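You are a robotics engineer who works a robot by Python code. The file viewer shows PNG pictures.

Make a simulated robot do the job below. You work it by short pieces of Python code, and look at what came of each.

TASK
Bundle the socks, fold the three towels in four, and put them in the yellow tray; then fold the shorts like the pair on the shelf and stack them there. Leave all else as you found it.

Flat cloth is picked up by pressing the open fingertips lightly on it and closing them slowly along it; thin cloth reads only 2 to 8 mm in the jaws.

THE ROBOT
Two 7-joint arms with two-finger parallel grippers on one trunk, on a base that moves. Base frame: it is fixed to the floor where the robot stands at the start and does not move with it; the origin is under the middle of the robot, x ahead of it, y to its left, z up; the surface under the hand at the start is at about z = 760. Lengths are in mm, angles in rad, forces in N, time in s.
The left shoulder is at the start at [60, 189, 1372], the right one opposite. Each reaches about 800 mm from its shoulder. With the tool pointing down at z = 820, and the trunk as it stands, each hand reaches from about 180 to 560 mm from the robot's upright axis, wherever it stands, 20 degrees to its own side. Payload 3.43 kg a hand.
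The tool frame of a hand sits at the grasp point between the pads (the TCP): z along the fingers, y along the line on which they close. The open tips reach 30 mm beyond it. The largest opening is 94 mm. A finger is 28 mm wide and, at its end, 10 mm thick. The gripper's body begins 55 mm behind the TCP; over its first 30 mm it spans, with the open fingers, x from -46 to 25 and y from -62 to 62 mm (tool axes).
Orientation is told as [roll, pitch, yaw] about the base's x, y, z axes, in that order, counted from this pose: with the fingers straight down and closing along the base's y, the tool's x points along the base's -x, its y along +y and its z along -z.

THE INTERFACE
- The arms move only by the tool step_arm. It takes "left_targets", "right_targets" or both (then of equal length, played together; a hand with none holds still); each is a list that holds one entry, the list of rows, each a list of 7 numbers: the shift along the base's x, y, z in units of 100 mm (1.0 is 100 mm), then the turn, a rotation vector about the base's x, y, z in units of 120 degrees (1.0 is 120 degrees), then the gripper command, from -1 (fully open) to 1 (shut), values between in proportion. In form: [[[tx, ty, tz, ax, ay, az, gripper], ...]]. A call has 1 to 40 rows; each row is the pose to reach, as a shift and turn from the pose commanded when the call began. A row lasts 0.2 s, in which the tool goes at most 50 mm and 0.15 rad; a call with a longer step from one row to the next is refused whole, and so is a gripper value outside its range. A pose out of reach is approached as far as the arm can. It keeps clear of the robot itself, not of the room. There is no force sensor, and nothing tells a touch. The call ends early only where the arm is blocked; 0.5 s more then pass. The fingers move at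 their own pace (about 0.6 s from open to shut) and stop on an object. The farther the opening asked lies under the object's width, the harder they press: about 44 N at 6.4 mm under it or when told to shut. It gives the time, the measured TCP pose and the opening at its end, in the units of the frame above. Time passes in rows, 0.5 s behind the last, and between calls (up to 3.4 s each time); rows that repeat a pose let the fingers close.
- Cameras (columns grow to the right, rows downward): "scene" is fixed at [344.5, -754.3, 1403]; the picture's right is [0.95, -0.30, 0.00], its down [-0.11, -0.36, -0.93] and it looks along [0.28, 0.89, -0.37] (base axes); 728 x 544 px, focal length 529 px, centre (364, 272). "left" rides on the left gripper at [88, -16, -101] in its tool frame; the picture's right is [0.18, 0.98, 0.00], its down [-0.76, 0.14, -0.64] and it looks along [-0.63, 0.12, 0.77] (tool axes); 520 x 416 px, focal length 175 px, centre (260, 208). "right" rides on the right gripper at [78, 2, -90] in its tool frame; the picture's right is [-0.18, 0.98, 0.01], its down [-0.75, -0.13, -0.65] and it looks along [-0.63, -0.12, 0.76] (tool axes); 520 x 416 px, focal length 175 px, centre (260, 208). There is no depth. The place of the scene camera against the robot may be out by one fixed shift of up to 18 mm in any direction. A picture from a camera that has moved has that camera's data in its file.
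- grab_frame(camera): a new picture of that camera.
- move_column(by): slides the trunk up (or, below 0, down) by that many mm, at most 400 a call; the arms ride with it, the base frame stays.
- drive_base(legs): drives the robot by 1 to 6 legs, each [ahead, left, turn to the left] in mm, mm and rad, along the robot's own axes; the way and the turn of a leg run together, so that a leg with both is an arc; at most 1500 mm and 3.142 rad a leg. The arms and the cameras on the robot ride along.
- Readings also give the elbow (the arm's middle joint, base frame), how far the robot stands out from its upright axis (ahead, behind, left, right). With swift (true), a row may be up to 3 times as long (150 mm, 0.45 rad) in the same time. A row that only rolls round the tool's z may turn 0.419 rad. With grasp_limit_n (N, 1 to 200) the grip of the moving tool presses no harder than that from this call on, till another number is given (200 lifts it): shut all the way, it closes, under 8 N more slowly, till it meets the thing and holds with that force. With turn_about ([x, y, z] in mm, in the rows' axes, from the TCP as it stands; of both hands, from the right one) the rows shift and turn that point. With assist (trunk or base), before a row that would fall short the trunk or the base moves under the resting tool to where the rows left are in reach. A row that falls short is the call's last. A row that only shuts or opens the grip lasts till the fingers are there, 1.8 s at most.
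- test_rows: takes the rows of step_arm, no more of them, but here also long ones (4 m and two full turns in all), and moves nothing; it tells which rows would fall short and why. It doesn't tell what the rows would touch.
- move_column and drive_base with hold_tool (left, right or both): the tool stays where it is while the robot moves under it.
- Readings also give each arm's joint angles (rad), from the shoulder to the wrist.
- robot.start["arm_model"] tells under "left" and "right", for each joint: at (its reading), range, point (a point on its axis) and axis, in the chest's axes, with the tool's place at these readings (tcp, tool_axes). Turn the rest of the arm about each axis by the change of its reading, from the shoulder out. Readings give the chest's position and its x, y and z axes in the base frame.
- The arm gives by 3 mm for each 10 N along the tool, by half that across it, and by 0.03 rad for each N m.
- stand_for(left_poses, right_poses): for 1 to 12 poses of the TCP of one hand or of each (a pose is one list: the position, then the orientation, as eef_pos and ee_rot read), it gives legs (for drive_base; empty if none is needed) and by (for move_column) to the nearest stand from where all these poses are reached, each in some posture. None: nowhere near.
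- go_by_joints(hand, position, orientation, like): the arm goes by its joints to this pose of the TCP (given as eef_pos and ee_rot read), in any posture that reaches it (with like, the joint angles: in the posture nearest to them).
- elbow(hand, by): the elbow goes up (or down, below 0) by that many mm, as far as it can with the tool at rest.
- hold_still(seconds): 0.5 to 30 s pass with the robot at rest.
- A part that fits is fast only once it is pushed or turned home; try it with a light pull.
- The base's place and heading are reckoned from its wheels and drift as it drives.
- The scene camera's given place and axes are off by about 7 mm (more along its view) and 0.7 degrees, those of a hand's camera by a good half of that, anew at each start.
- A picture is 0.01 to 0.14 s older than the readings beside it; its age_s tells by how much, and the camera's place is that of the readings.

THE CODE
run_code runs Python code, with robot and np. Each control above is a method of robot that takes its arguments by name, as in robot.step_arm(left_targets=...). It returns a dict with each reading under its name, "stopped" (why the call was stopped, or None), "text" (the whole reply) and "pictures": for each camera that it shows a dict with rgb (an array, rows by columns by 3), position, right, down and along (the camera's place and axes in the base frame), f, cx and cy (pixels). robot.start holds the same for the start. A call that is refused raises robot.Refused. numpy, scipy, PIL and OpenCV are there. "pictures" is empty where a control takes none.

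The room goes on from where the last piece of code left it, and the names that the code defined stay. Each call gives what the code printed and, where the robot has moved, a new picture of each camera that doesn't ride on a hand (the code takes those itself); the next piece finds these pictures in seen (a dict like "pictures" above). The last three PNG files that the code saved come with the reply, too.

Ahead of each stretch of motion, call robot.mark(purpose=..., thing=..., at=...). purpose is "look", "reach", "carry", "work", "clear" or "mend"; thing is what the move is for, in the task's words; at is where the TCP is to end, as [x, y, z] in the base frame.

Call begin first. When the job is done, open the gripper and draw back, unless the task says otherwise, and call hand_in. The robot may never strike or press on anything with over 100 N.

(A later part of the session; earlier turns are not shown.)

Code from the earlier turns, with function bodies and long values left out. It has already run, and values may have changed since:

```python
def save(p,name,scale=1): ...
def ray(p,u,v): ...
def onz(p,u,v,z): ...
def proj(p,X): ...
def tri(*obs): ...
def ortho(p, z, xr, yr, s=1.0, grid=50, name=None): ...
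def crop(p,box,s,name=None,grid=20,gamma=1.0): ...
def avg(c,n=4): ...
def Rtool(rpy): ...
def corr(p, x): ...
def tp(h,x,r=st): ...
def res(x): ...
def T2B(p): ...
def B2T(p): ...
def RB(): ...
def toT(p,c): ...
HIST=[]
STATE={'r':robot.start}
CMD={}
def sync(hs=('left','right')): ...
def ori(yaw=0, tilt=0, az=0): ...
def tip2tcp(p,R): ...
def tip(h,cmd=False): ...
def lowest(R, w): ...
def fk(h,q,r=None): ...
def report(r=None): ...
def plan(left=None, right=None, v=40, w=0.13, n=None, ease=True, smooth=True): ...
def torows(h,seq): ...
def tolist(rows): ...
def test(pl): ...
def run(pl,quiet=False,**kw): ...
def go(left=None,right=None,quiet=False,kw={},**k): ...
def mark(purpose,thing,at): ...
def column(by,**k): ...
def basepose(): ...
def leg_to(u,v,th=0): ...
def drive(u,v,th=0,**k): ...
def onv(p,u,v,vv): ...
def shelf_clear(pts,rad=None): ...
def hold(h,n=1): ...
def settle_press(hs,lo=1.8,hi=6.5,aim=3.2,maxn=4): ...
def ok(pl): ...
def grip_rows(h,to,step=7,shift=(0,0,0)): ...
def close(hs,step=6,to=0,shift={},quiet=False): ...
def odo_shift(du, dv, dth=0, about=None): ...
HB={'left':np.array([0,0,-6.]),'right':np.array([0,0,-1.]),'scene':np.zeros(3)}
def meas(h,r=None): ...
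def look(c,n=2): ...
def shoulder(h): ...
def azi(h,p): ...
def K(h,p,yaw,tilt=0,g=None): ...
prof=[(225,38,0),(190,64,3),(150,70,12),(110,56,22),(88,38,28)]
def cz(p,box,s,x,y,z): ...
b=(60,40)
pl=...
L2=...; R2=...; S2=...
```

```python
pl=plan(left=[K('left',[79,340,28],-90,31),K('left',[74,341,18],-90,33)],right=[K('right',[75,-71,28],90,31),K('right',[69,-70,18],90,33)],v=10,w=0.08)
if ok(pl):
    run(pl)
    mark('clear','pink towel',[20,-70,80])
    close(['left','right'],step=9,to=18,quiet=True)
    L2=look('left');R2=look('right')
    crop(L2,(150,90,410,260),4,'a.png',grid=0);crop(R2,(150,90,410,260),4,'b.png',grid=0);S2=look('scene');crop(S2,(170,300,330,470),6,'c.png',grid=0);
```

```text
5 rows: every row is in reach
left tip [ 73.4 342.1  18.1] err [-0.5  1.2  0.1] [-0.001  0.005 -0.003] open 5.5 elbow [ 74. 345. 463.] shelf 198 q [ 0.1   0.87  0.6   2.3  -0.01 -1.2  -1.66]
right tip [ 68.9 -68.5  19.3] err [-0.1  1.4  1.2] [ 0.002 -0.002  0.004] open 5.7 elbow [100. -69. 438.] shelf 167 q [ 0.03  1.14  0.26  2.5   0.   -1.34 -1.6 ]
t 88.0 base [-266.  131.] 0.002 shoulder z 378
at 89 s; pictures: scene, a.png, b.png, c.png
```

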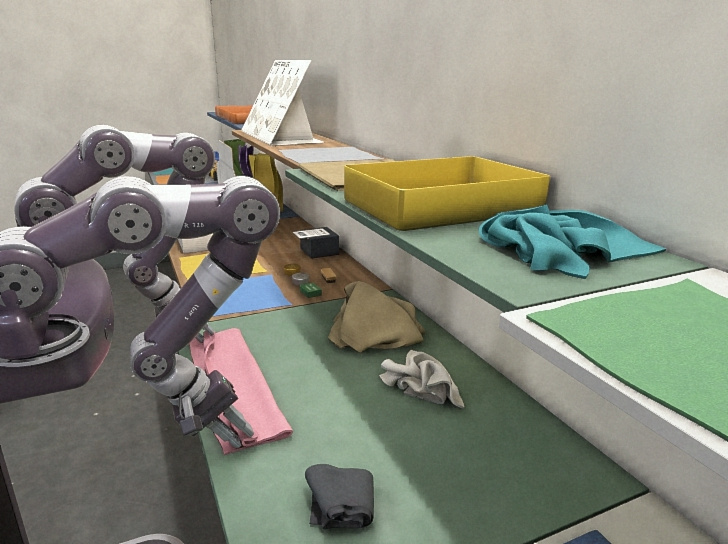

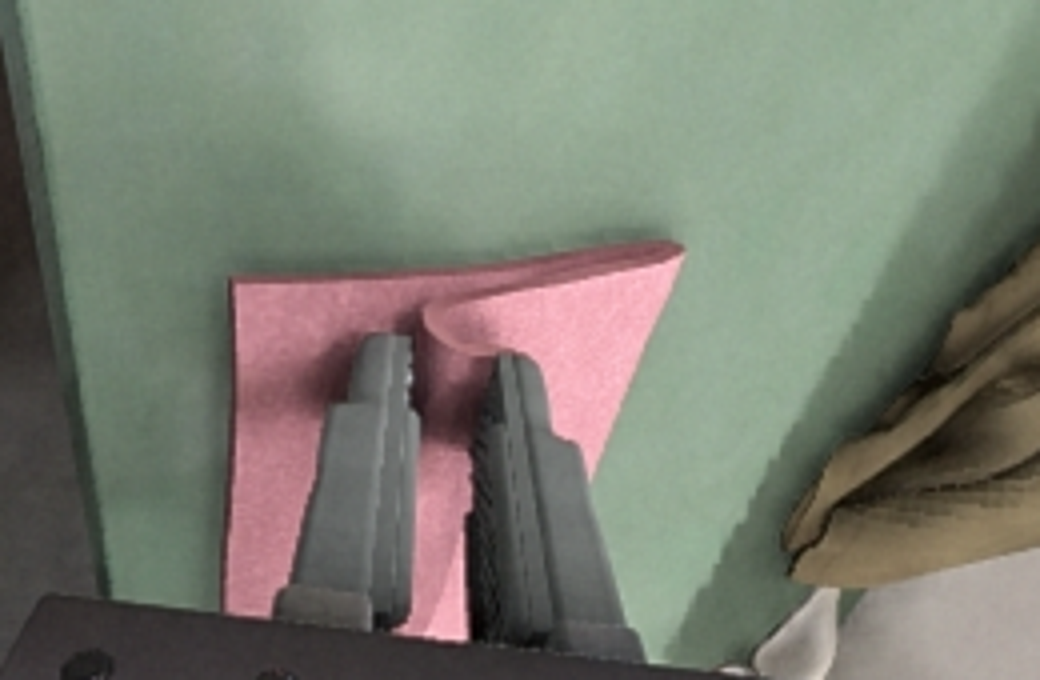

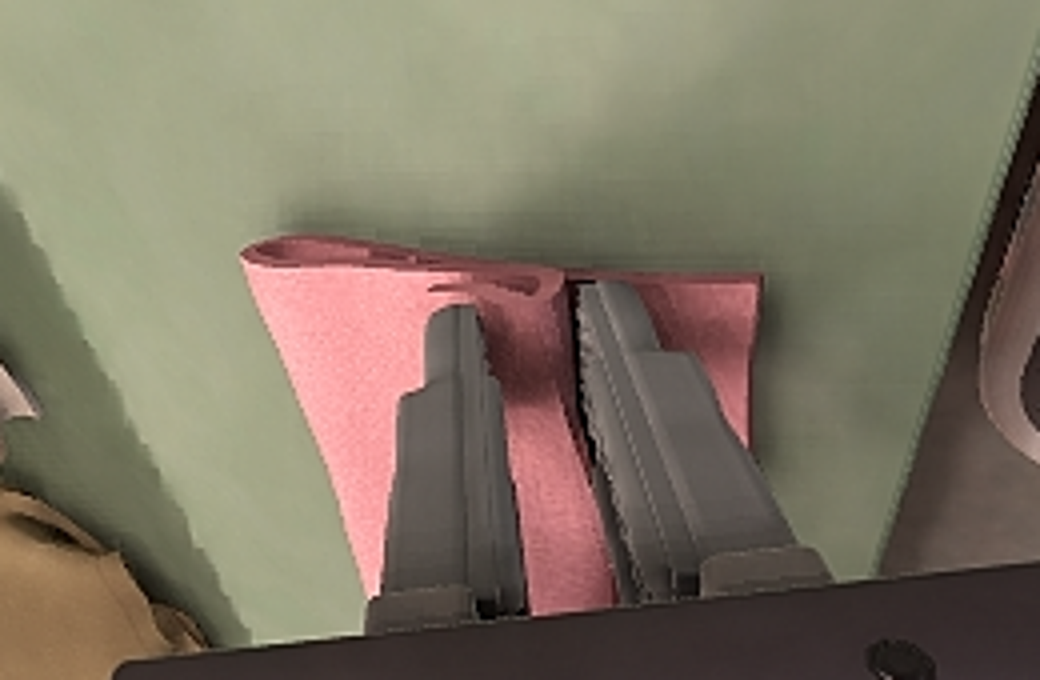

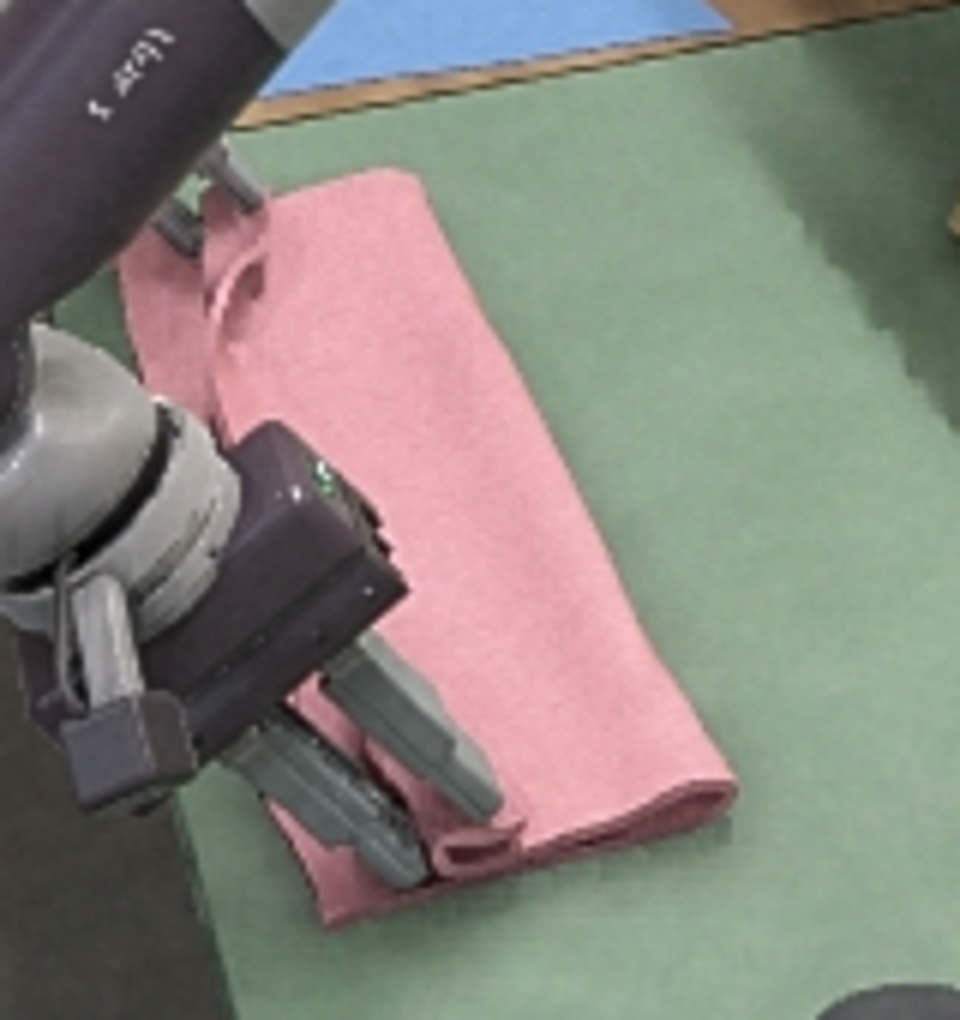

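```python
pl=plan(left=[K('left',[52,341,18],-90,24),K('left',[30,341,20],-90,15),K('left',[35,341,62],-90,6)],right=[K('right',[48,-70,18],90,24),K('right',[26,-70,20],90,15),K('right',[32,-70,62],90,6)],v=[12,12,20],w=0.09)
if ok(pl):
    run(pl)
    L2=look('left');R2=look('right')
    crop(L2,(110,40,450,260),3,'a.png',grid=0);crop(R2,(110,40,450,260),3,'b.png',grid=0);S2=look('scene');crop(S2,(170,300,330,470),6,'c.png',grid=0);
```

```text
8 rows: every row is in reach
left tip [ 35.1 342.   62.1] err [0.1 0.9 0.1] [ 0.002 -0.001 -0.002] open 17.4 elbow [ 36. 342. 573.] shelf 240 q [ 0.1   0.66  0.25  2.46  0.   -0.34 -1.68]
right tip [ 32.2 -68.5  63. ] err [0.  1.5 1. ] [ 0.001 -0.005 -0.   ] open 18.2 elbow [ 31. -68. 570.] shelf 243 q [ 0.04  0.57  0.43  2.37  0.   -0.34 -1.6 ]
t 91.2 base [-266.  131.] 0.002 shoulder z 379
at 91 s; pictures: scene, a.png, b.png, c.png
```

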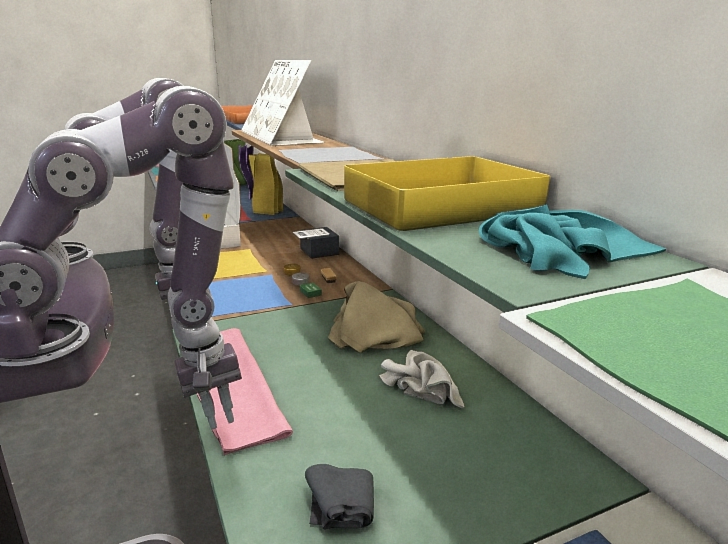

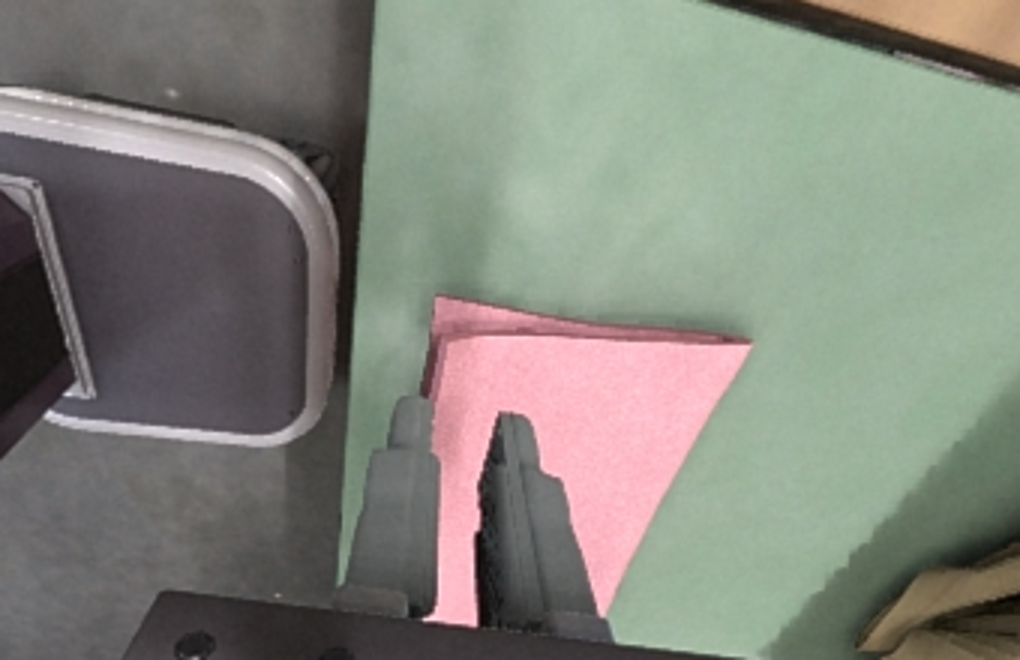

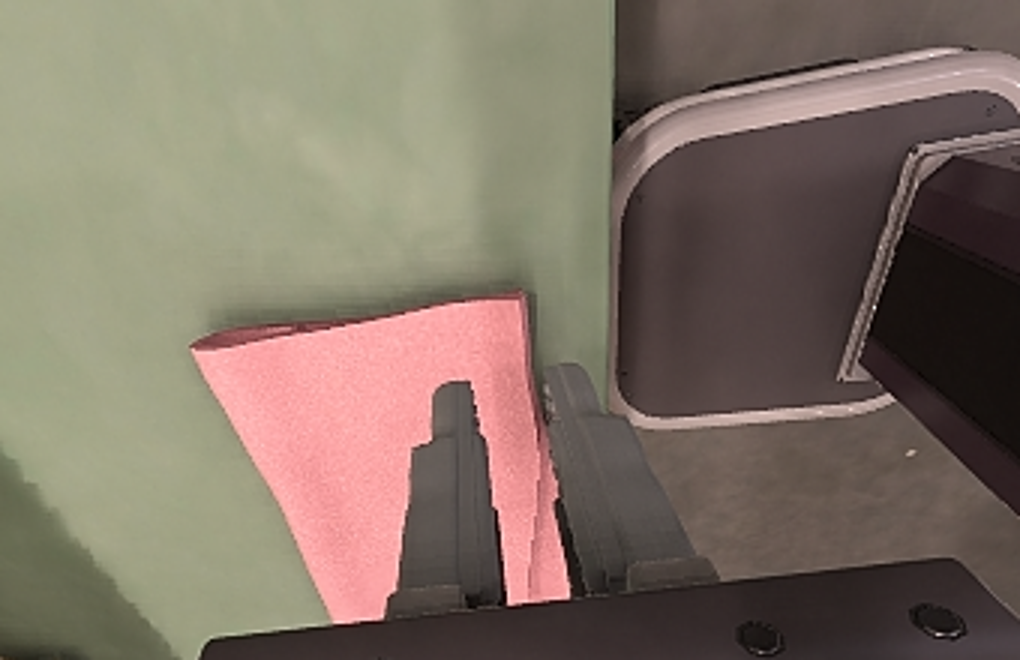

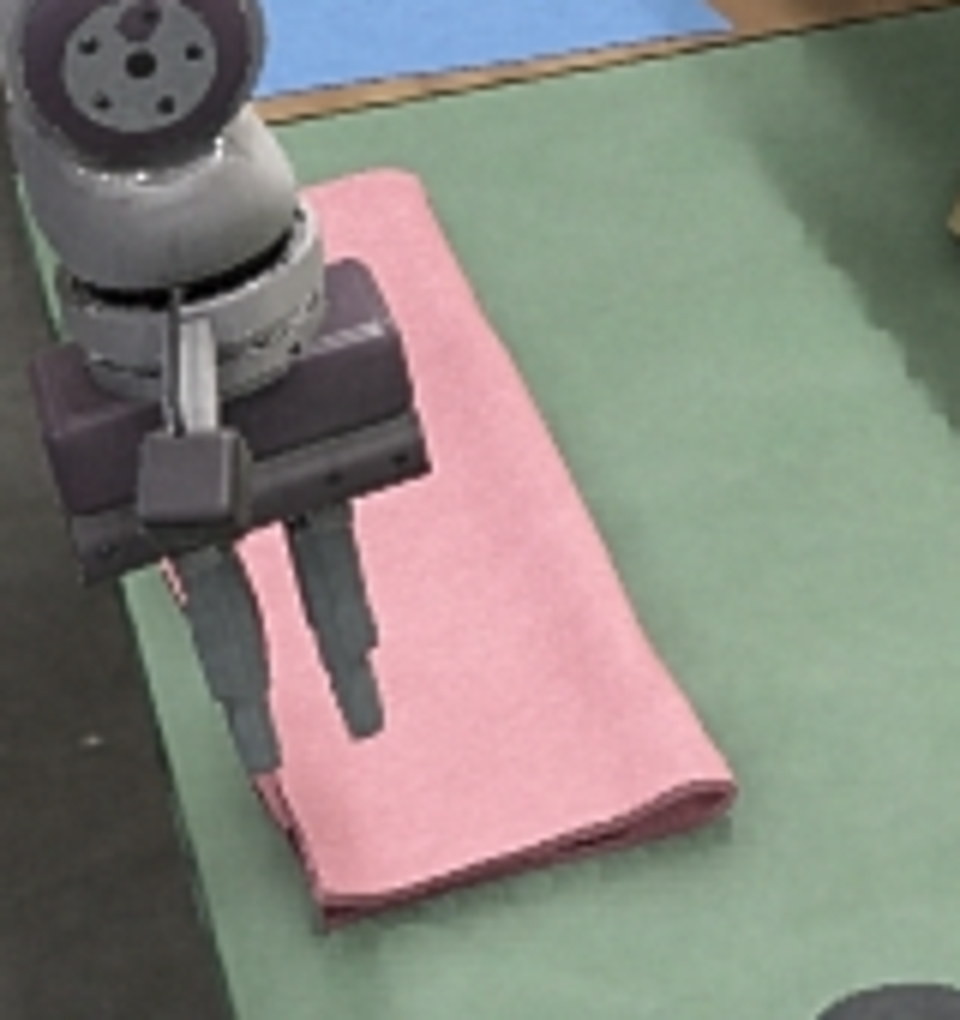

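```python
mark('reach','left end of the pink towel',[92,346,70])
Rg=ori(0,8,-90)
pl=plan(left=[([70,420,100],ori(-80),None),([130,500,135],ori(-70),None),([150,520,140],ori(-70),None)],
        right=[([90,10,95],ori(70),30),([110,220,90],ori(25,4,-90),42),([92,346,38],Rg,42)],v=[35,42,30],w=0.14)
if ok(pl):
    run(pl)
    L2=look('left');R2=look('right')
    save(R2,'a.png',2);ortho(R2,6,(0,220),(250,420),4,name='b.png');save(L2,'c.png',2)
```

```text
15 rows: left hand would fall short: row 3 (row 3: the arm can't take that pose from this posture; short by 4.0 mm and 0.0 rad; another posture of the arm reaches the last pose; with assist the robot looks for a place from which the rows are in reach)
right hand would fall short: row 3, 4, 5, 6, 7, 8, 9, 10, 11, 12, 13, 14, 15 (row 3: the arm can't take that pose from this posture; short by 8.0 mm and 0.017 rad; no clear posture reaches the last pose from here; it does with the base 0.0 mm ahead and 100.0 to the left; it does with the tool turned by [0.157, 0.209, -0.035] rad about the base axes; with assist the robot looks for a place from which the rows are in reach)
at 91 s; pictures: scene
```

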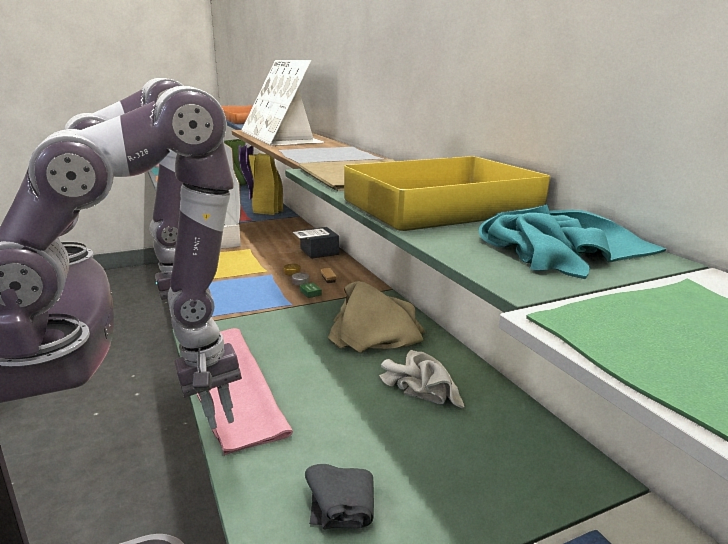

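```python
pl=plan(left=[([42,352,85],ori(-87),None),([110,450,125],ori(-76),None),([150,520,140],ori(-70),None),None],
        right=[([42,-60,85],ori(82),None),([100,70,95],ori(50),34),([112,235,80],ori(18),42),([92,346,38],Rg,42)],v=[20,42,42,30],w=0.14)
if ok(pl):
    run(pl)
    L2=look('left');R2=look('right')
    save(R2,'a.png',2);ortho(R2,6,(0,220),(250,420),4,name='b.png');save(L2,'c.png',2)
```

```text
15 rows: every row is in reach
left tip [148.7 521.5 140.7] err [-1.3  1.6  0.7] [-0.002  0.    -0.004] open 17.4 elbow [ -2. 437. 595.] shelf 133 q [ 0.52  0.72  0.03  1.85  0.    0.55 -1.74]
right tip [ 91.3 346.8  38.6] err [-0.7  0.9  0.6] [-0.003 -0.     0.   ] open 42.1 elbow [-30. 203. 443.] shelf 212 q [-0.98  1.36 -0.18  1.18 -0.1   0.89  1.05]
t 95.4 base [-266.  131.] 0.002 shoulder z 382
at 95 s; pictures: scene, a.png, b.png, c.png
```

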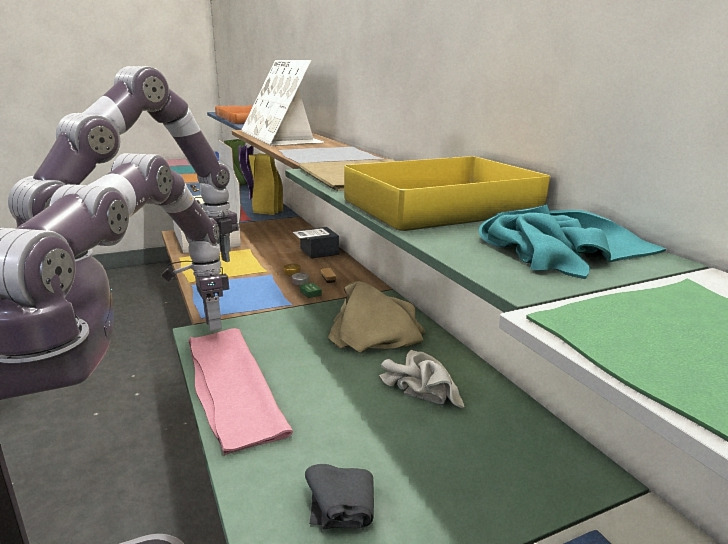

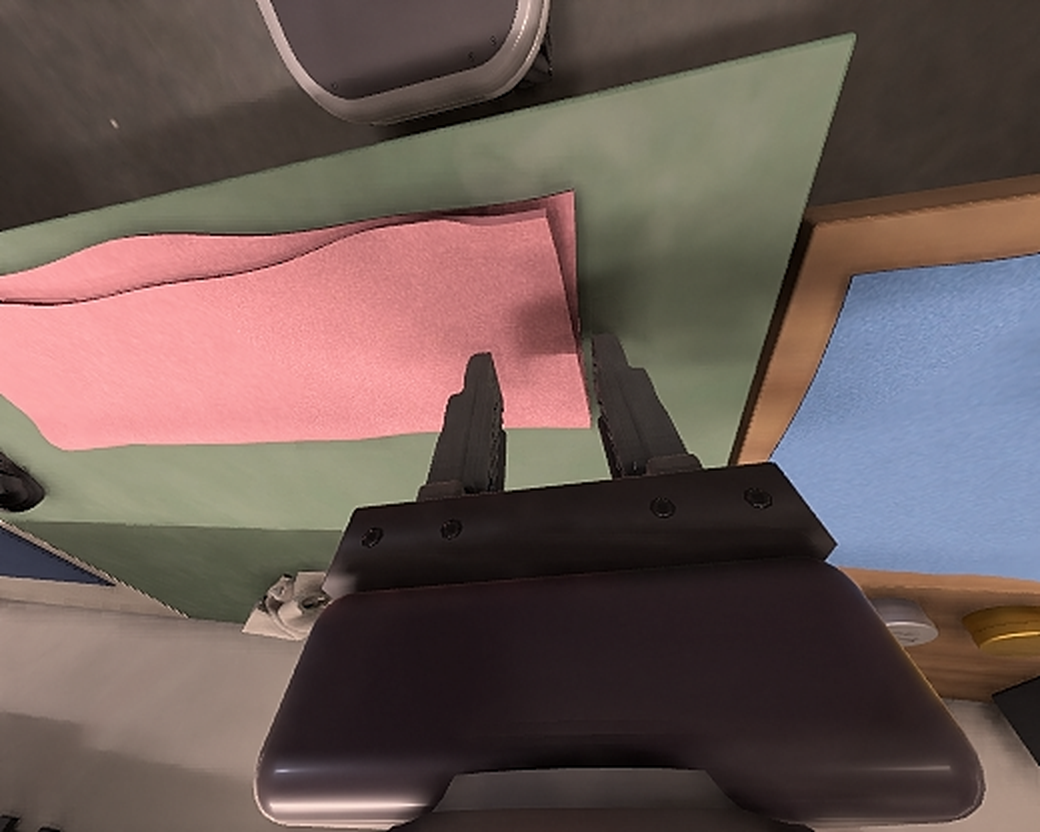

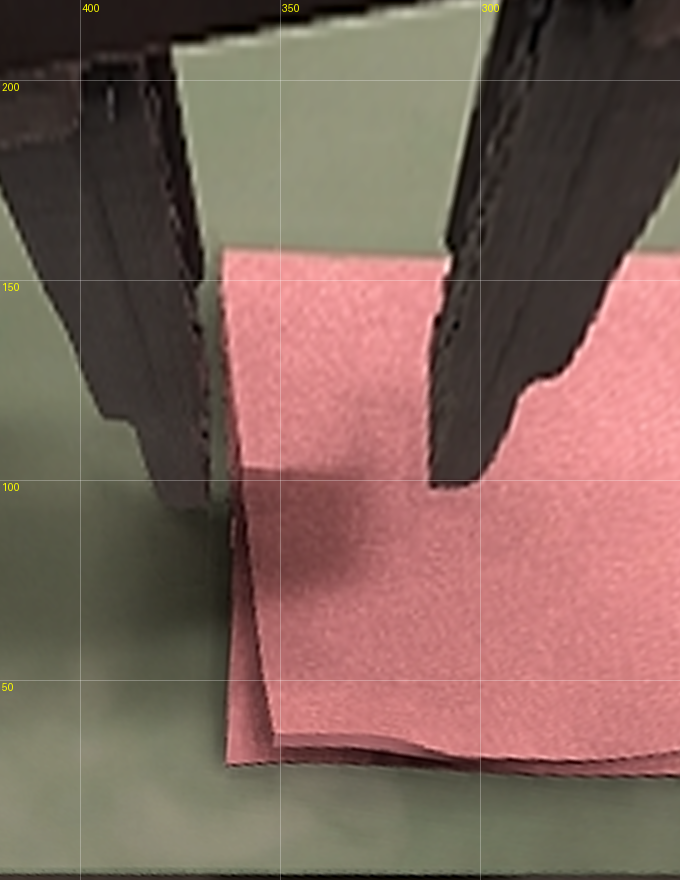

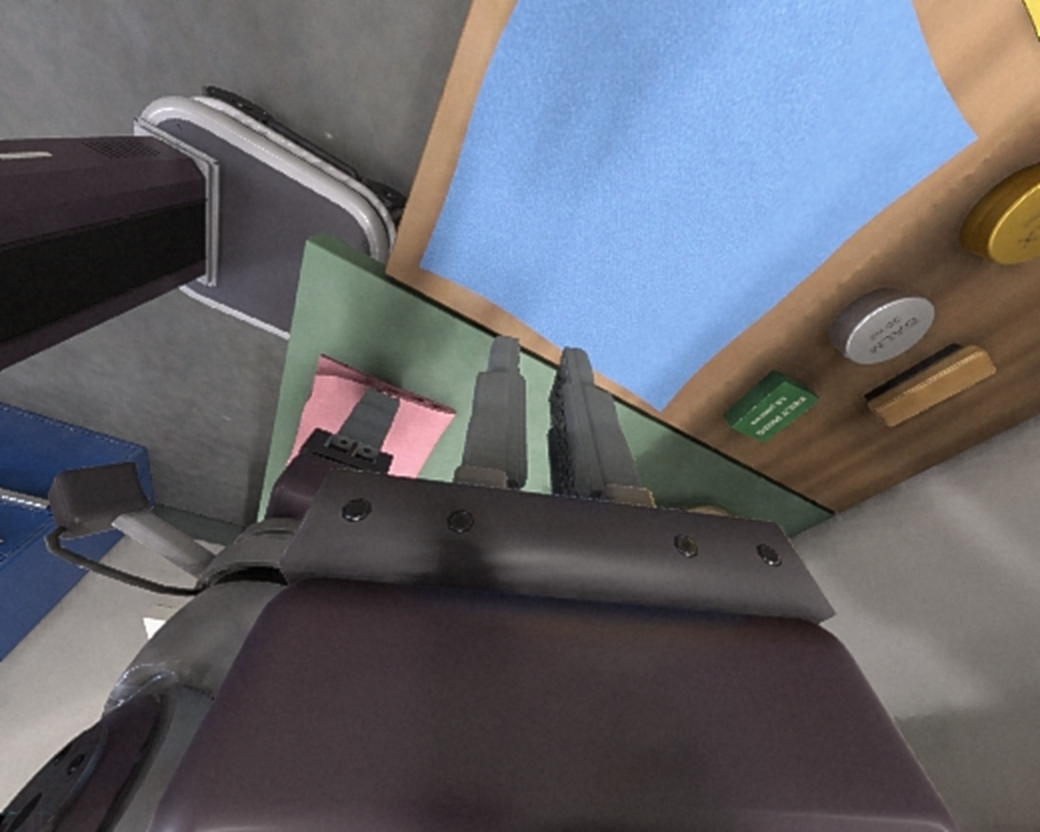

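```python
mark('reach','left end of the pink towel',[90,343,33])
go(right=[([90,343,18],None,None),([90,343,1.2],None,None)],v=[15,10],quiet=True)
settle_press(['right'])
close(['right'],shift={'right':(0,-16,-1)})
R2=look('right');crop(R2,(150,60,410,260),4,'a.png',grid=0)
mark('work','pink towel',[92,-48,50])
go(right=[([90,308,55],ori(0,5,-90),None)],v=18)
R2=look('right');crop(R2,(150,60,410,260),4,'b.png',grid=0);L2=look('left');crop(L2,(100,130,300,280),5,'c.png',grid=0);
```

```text
pressed: {'right': (np.float64(5.2), np.float64(4.0))}
left tip [149.  521.7 140.5] err [-1.   1.7  0.5] [-0.002  0.    -0.004] open 17.4 elbow [ -2. 438. 594.] shelf 133 q [ 0.52  0.72  0.03  1.84 -0.    0.55 -1.74]
right tip [ 90.6 330.8   5.9] err [0.5 3.9 5.7] [-0.    -0.003 -0.002] open 9.1 elbow [-25. 202. 429.] shelf 226 q [-0.96  1.39 -0.14  1.21 -0.11  0.8   1.05]
t 98.5 base [-266.  131.] 0.002 shoulder z 382
left tip [149.4 521.4 140.5] err [-0.6  1.5  0.5] [-0.002  0.    -0.004] open 17.4 elbow [ -2. 437. 595.] shelf 133 q [ 0.52  0.72  0.03  1.84  0.    0.55 -1.74]
right tip [ 89.9 309.1  56.2] err [0.  1.3 1.2] [-0.006  0.005 -0.001] open 7.3 elbow [-24. 182. 491.] shelf 206 q [-0.92  1.17 -0.1   1.44 -0.08  0.7   0.99]
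t 99.7 base [-266.  131.] 0.002 shoulder z 382
at 100 s; pictures: scene, a.png, b.png, c.png
```

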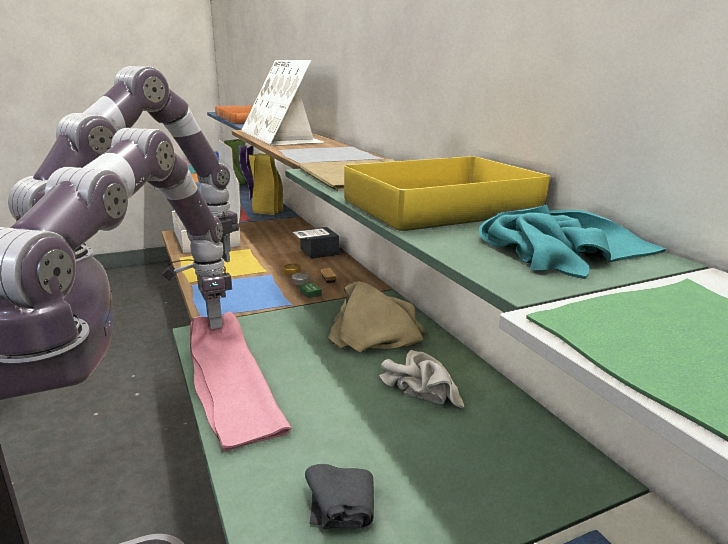

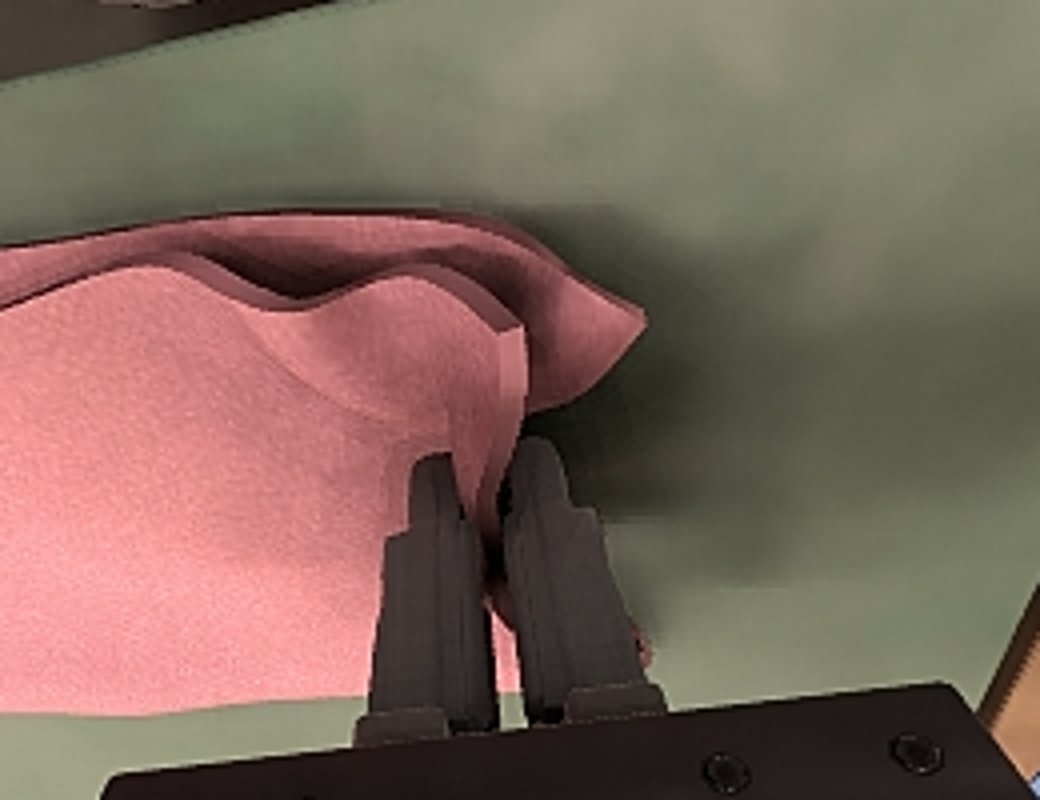

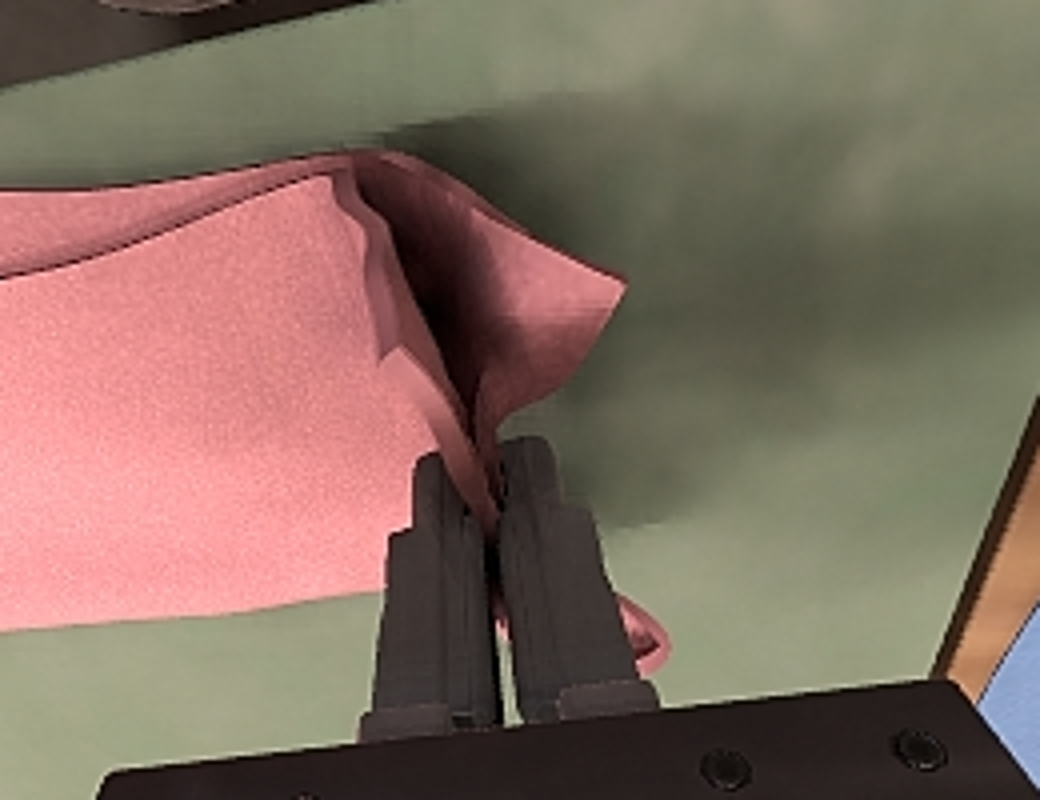

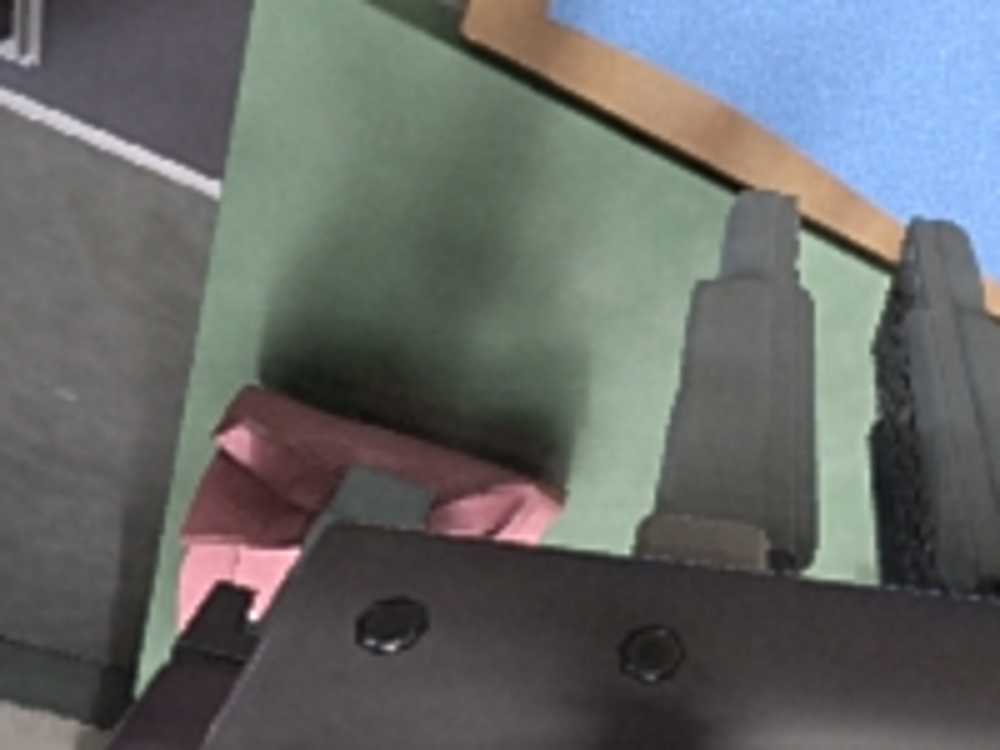

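```python
S2=toT(seen['scene'],'scene');print(onz(S2,223.5,447,4).round(),onz(S2,291,430,6).round())
pl=plan(right=[([91,262,115],ori(0,2,-90),None),([93,170,160],ori(0),None),([93,70,142],ori(0,8,90),None),([92,0,90],ori(0,18,90),None),([91,-26,50],ori(0,24,90),None)],v=[28,32,32,28,18],w=0.1)
if ok(pl): run(pl)
R2=look('right');crop(R2,(100,20,480,260),3,'a.png',grid=0);S2=look('scene');crop(S2,(170,330,330,470),6,'b.png',grid=0);
```

```text
[ 31. -69.   4.] [155. -75.   6.]
17 rows: every row is in reach
left tip [149.4 521.1 140.6] err [-0.6  1.1  0.6] [-0.     0.001 -0.004] open 17.4 elbow [ -3. 435. 593.] shelf 133 q [ 0.52  0.69  0.07  1.82  0.    0.57 -1.75]
right tip [ 90.9 -25.   51.3] err [0.1 1.2 1.4] [-0.007  0.005  0.005] open 7.0 elbow [  50. -111.  538.] shelf 191 q [ 0.2   0.71  0.4   2.01  1.31  0.42 -1.51]
t 103.9 base [-266.  131.] 0.002 shoulder z 378
at 104 s; pictures: scene, a.png, b.png
```

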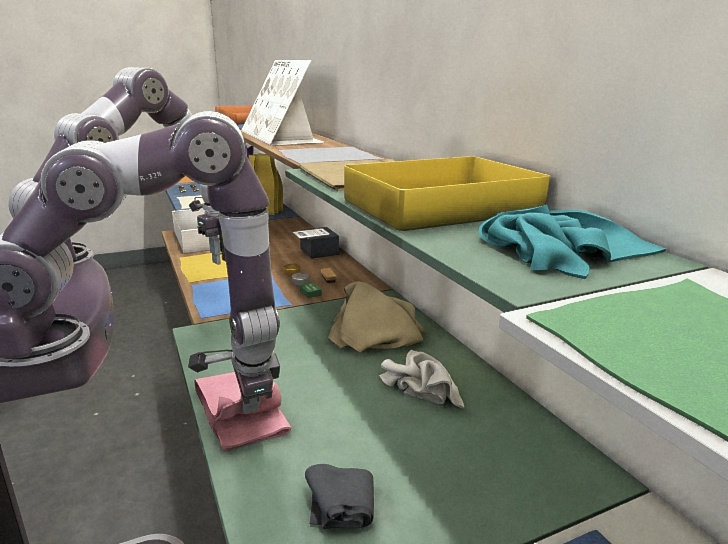

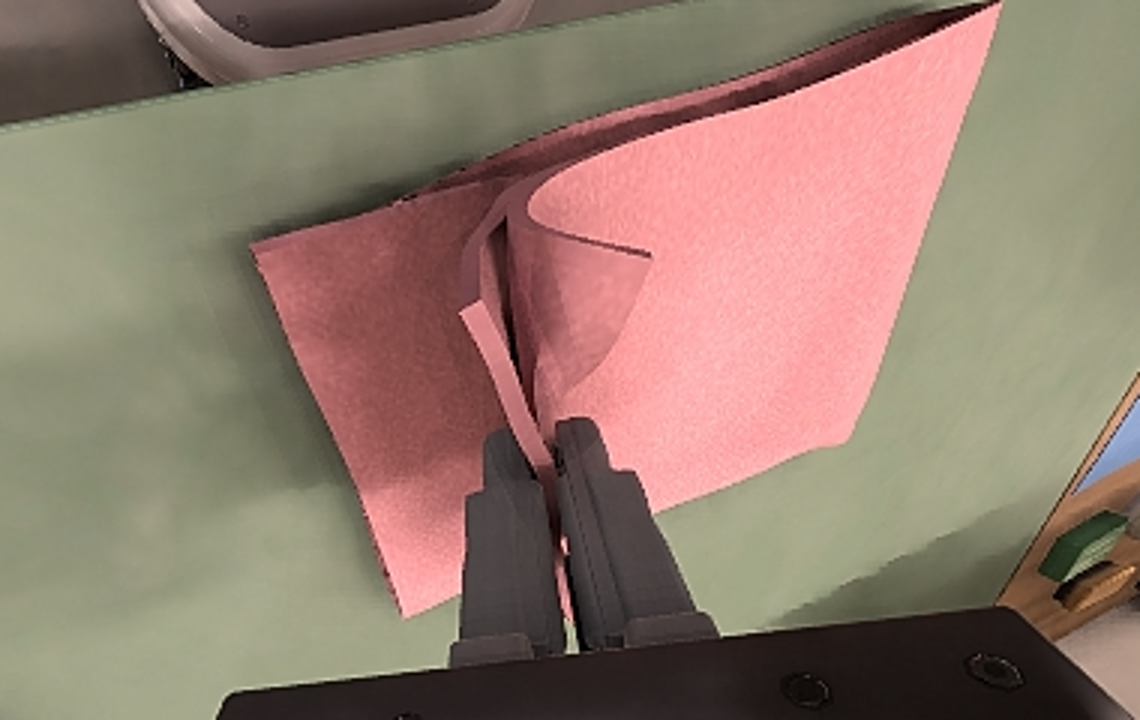

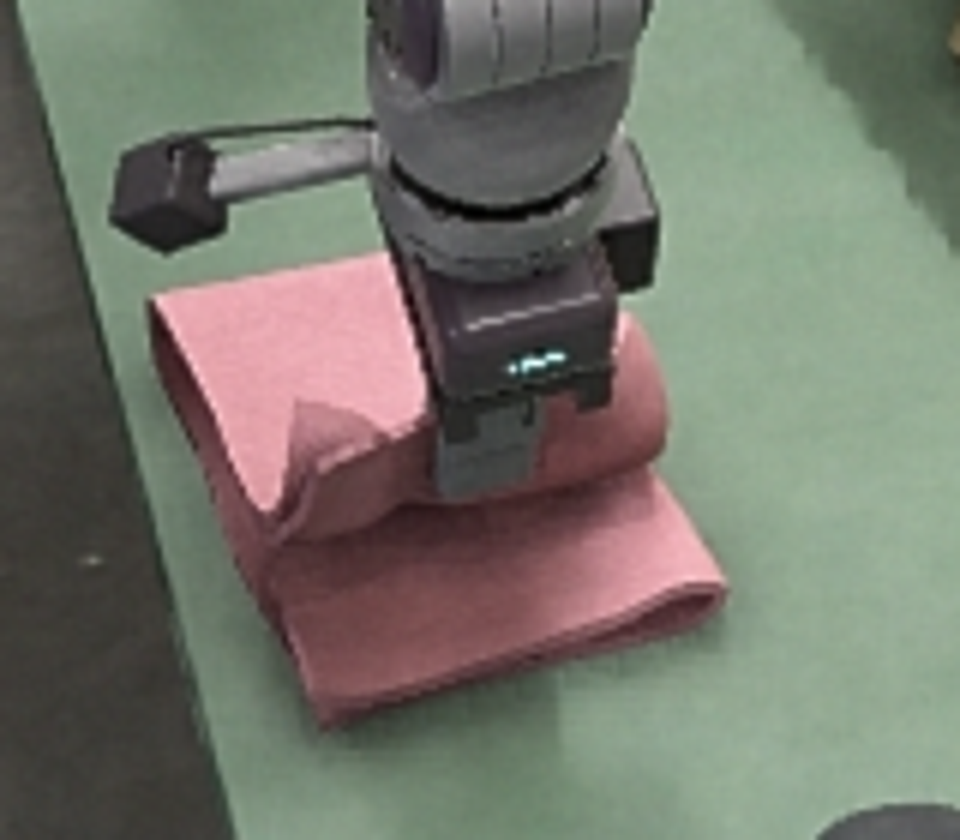

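```python
b=(100,20)
print('end near',cz(R2,b,3,250,247,7),'end far',cz(R2,b,3,403,617,7),'crease',cz(R2,b,3,1000,3,14),cz(R2,b,3,850,440,14))
pl=plan(right=[([91,-36,38],ori(0,33,90),None),([91,-43,26],ori(0,40,90),None)],v=10,w=0.09)
if ok(pl):
    run(pl)
    R2=look('right');crop(R2,(100,20,480,260),3,'a.png',grid=0);S2=look('scene');crop(S2,(170,330,330,470),6,'b.png',grid=0);
    print('crease',)
```

```text
end near [ 29.1 -75.2   7. ] end far [160.3 -72.9   7. ] crease [ 15.9 164.8  14. ] [162.2 155.5  14. ]
5 rows: every row is in reach
left tip [149.3 521.  140.8] err [-0.7  1.   0.8] [-0.     0.001 -0.004] open 17.4 elbow [ -4. 434. 593.] shelf 133 q [ 0.52  0.69  0.07  1.82  0.    0.57 -1.75]
right tip [ 89.7 -42.2  27.4] err [-1.2  0.9  1.4] [-0.003  0.002  0.003] open 7.0 elbow [  58. -178.  481.] shelf 187 q [ 0.42  0.92  0.39  1.83  1.15  0.69 -1.58]
t 106.0 base [-266.  131.] 0.002 shoulder z 378
crease
at 106 s; pictures: scene, a.png, b.png
```

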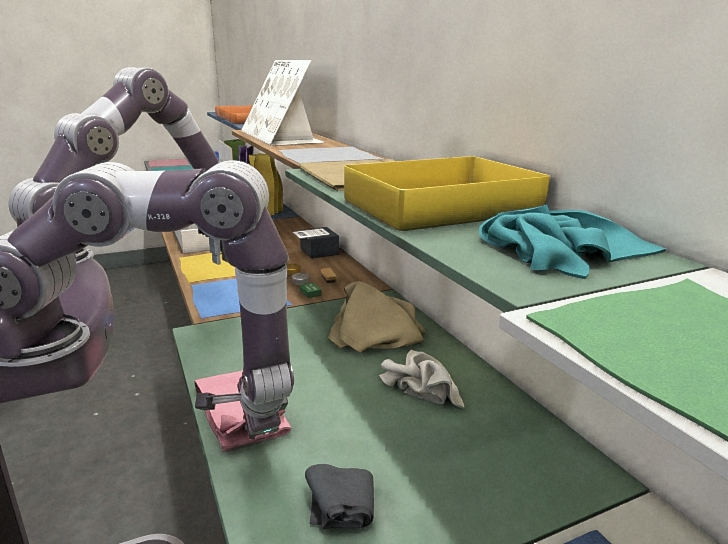

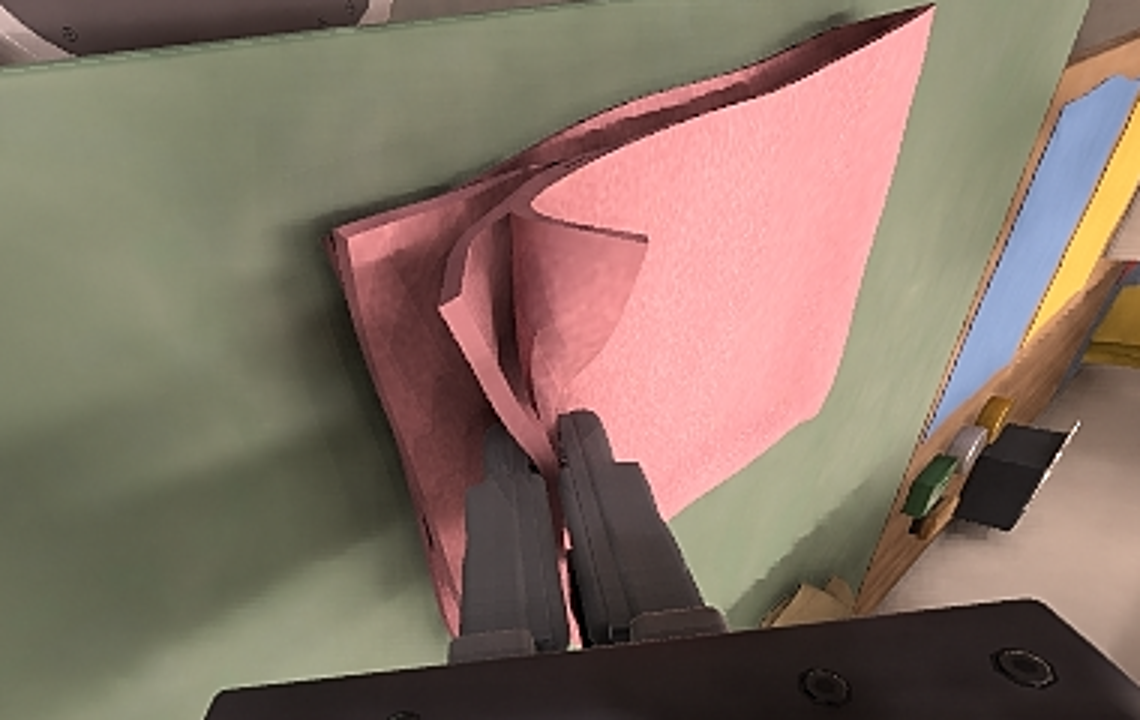

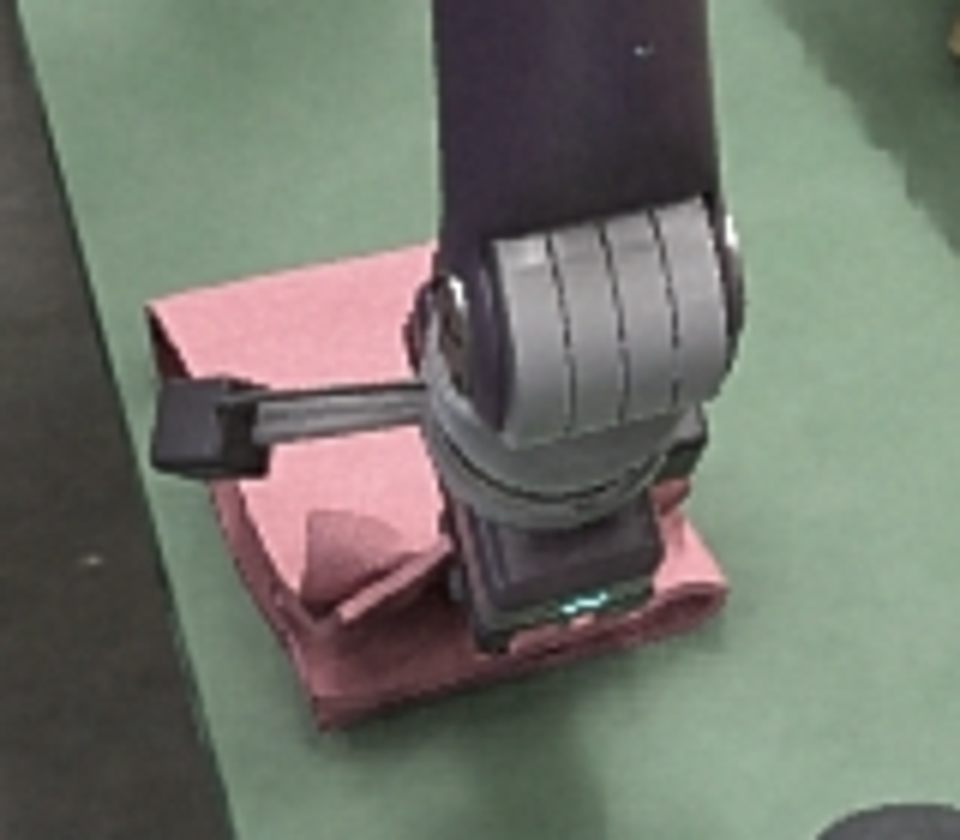

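```python
print('crease',cz(R2,b,3,935,5,14),cz(R2,b,3,818,418,14))
mark('clear','pink towel',[91,-130,90])
close(['right'],step=9,to=20,quiet=True)
pl=plan(right=[([91,-68,26],ori(0,34,90),None),([91,-98,28],ori(0,26,90),None),([105,-105,85],ori(0,14,90),None)],v=[12,14,25],w=0.1)
if ok(pl):
    run(pl)
    R2=look('right');save(R2,'a.png',2);S2=look('scene');crop(S2,(170,330,330,470),6,'b.png',grid=0);
```

```text
crease [ 14.8 183.4  14. ] [171.7 170.1  14. ]
9 rows: every row is in reach
left tip [149.5 521.  140.8] err [-0.5  1.   0.8] [-0.     0.001 -0.004] open 17.4 elbow [ -3. 434. 592.] shelf 133 q [ 0.52  0.69  0.07  1.82  0.    0.57 -1.75]
right tip [ 104.3 -104.4   86.9] err [-0.6  0.6  1.9] [-0.     0.003 -0.002] open 20.0 elbow [  25. -136.  577.] shelf 184 q [ 0.32  0.67  0.2   2.09  0.75  0.34 -1.04]
t 109.6 base [-266.  131.] 0.002 shoulder z 378
at 110 s; pictures: scene, a.png, b.png
```

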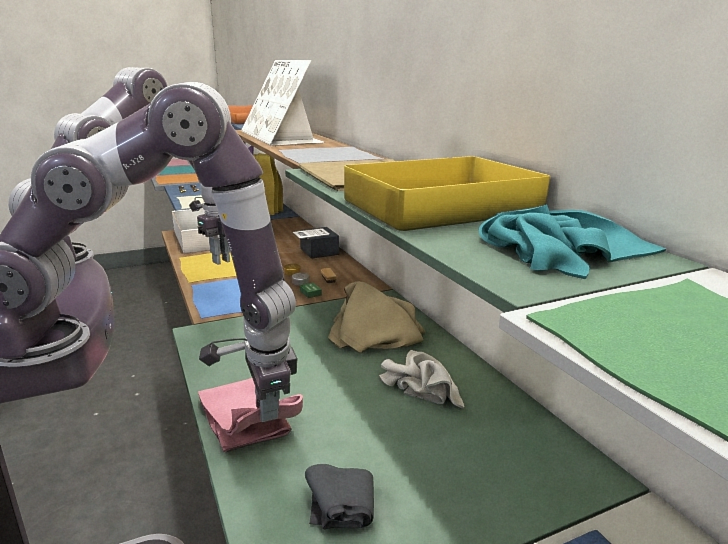

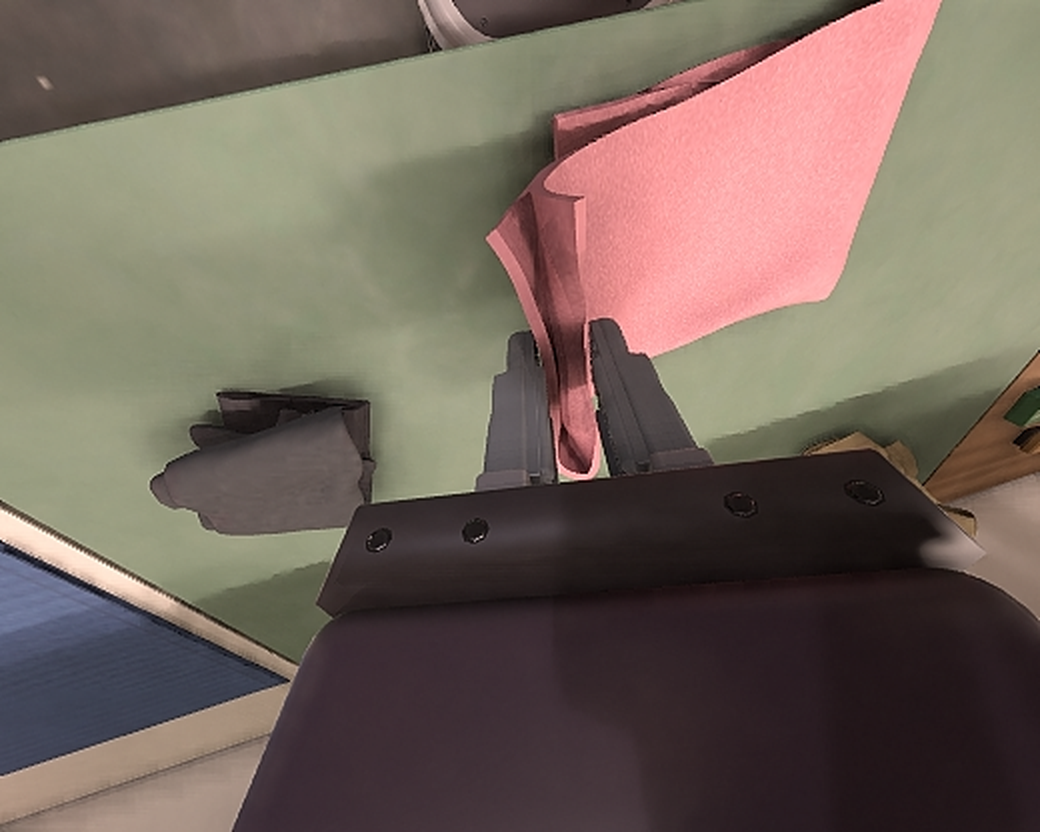

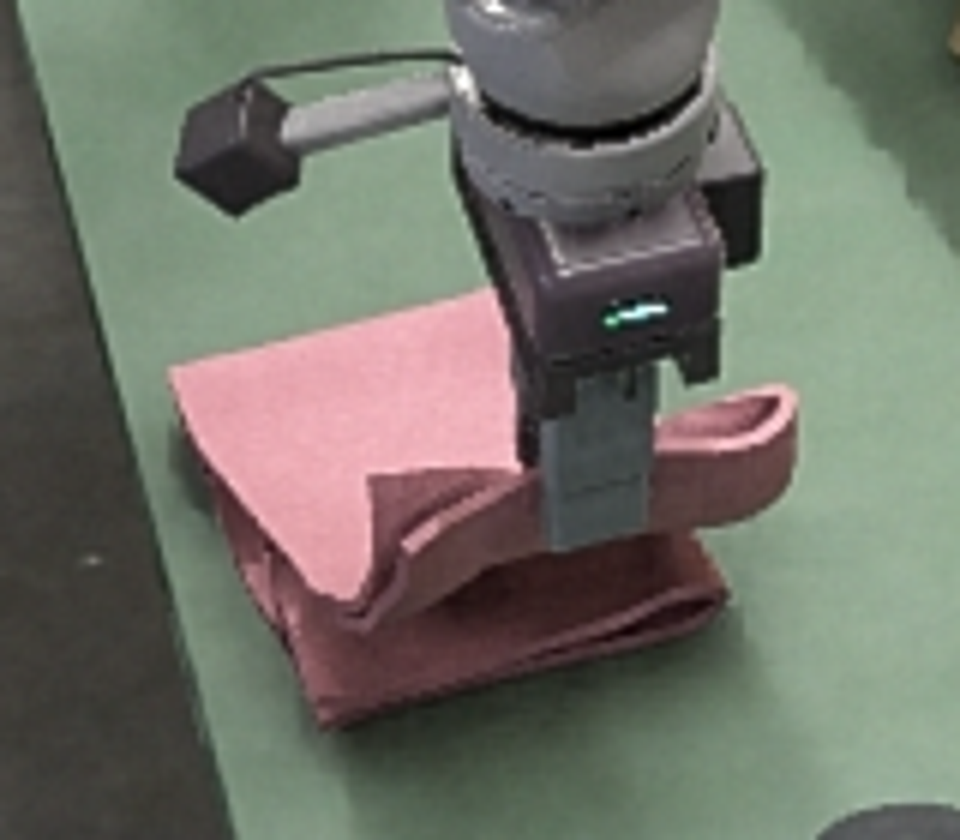

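```python
Rp,Sp=HIST[-4],HIST[-3]
print(Rp['cam'],Sp['cam'])
print('crease before',tri((Sp,170+150/6,330+303/6),(Rp,100+935/3,20+5/3)))
print('crease now',[onz(S2,170+170/6,330+372/6,z).round() for z in (15,22,30)], onz(R2,828/2,298/2,25).round())
L2=look('left');crop(L2,(60,140,260,290),5,'c.png',grid=20);
```

```text
right scene
crease before (array([ 13.8, 125.2,  33.5]), [1.6, 1.6])
crease now [array([ 15., 108.,  15.]), array([14., 97., 22.]), array([13., 84., 30.])] [155. 103.  25.]
at 110 s; pictures: c.png
```

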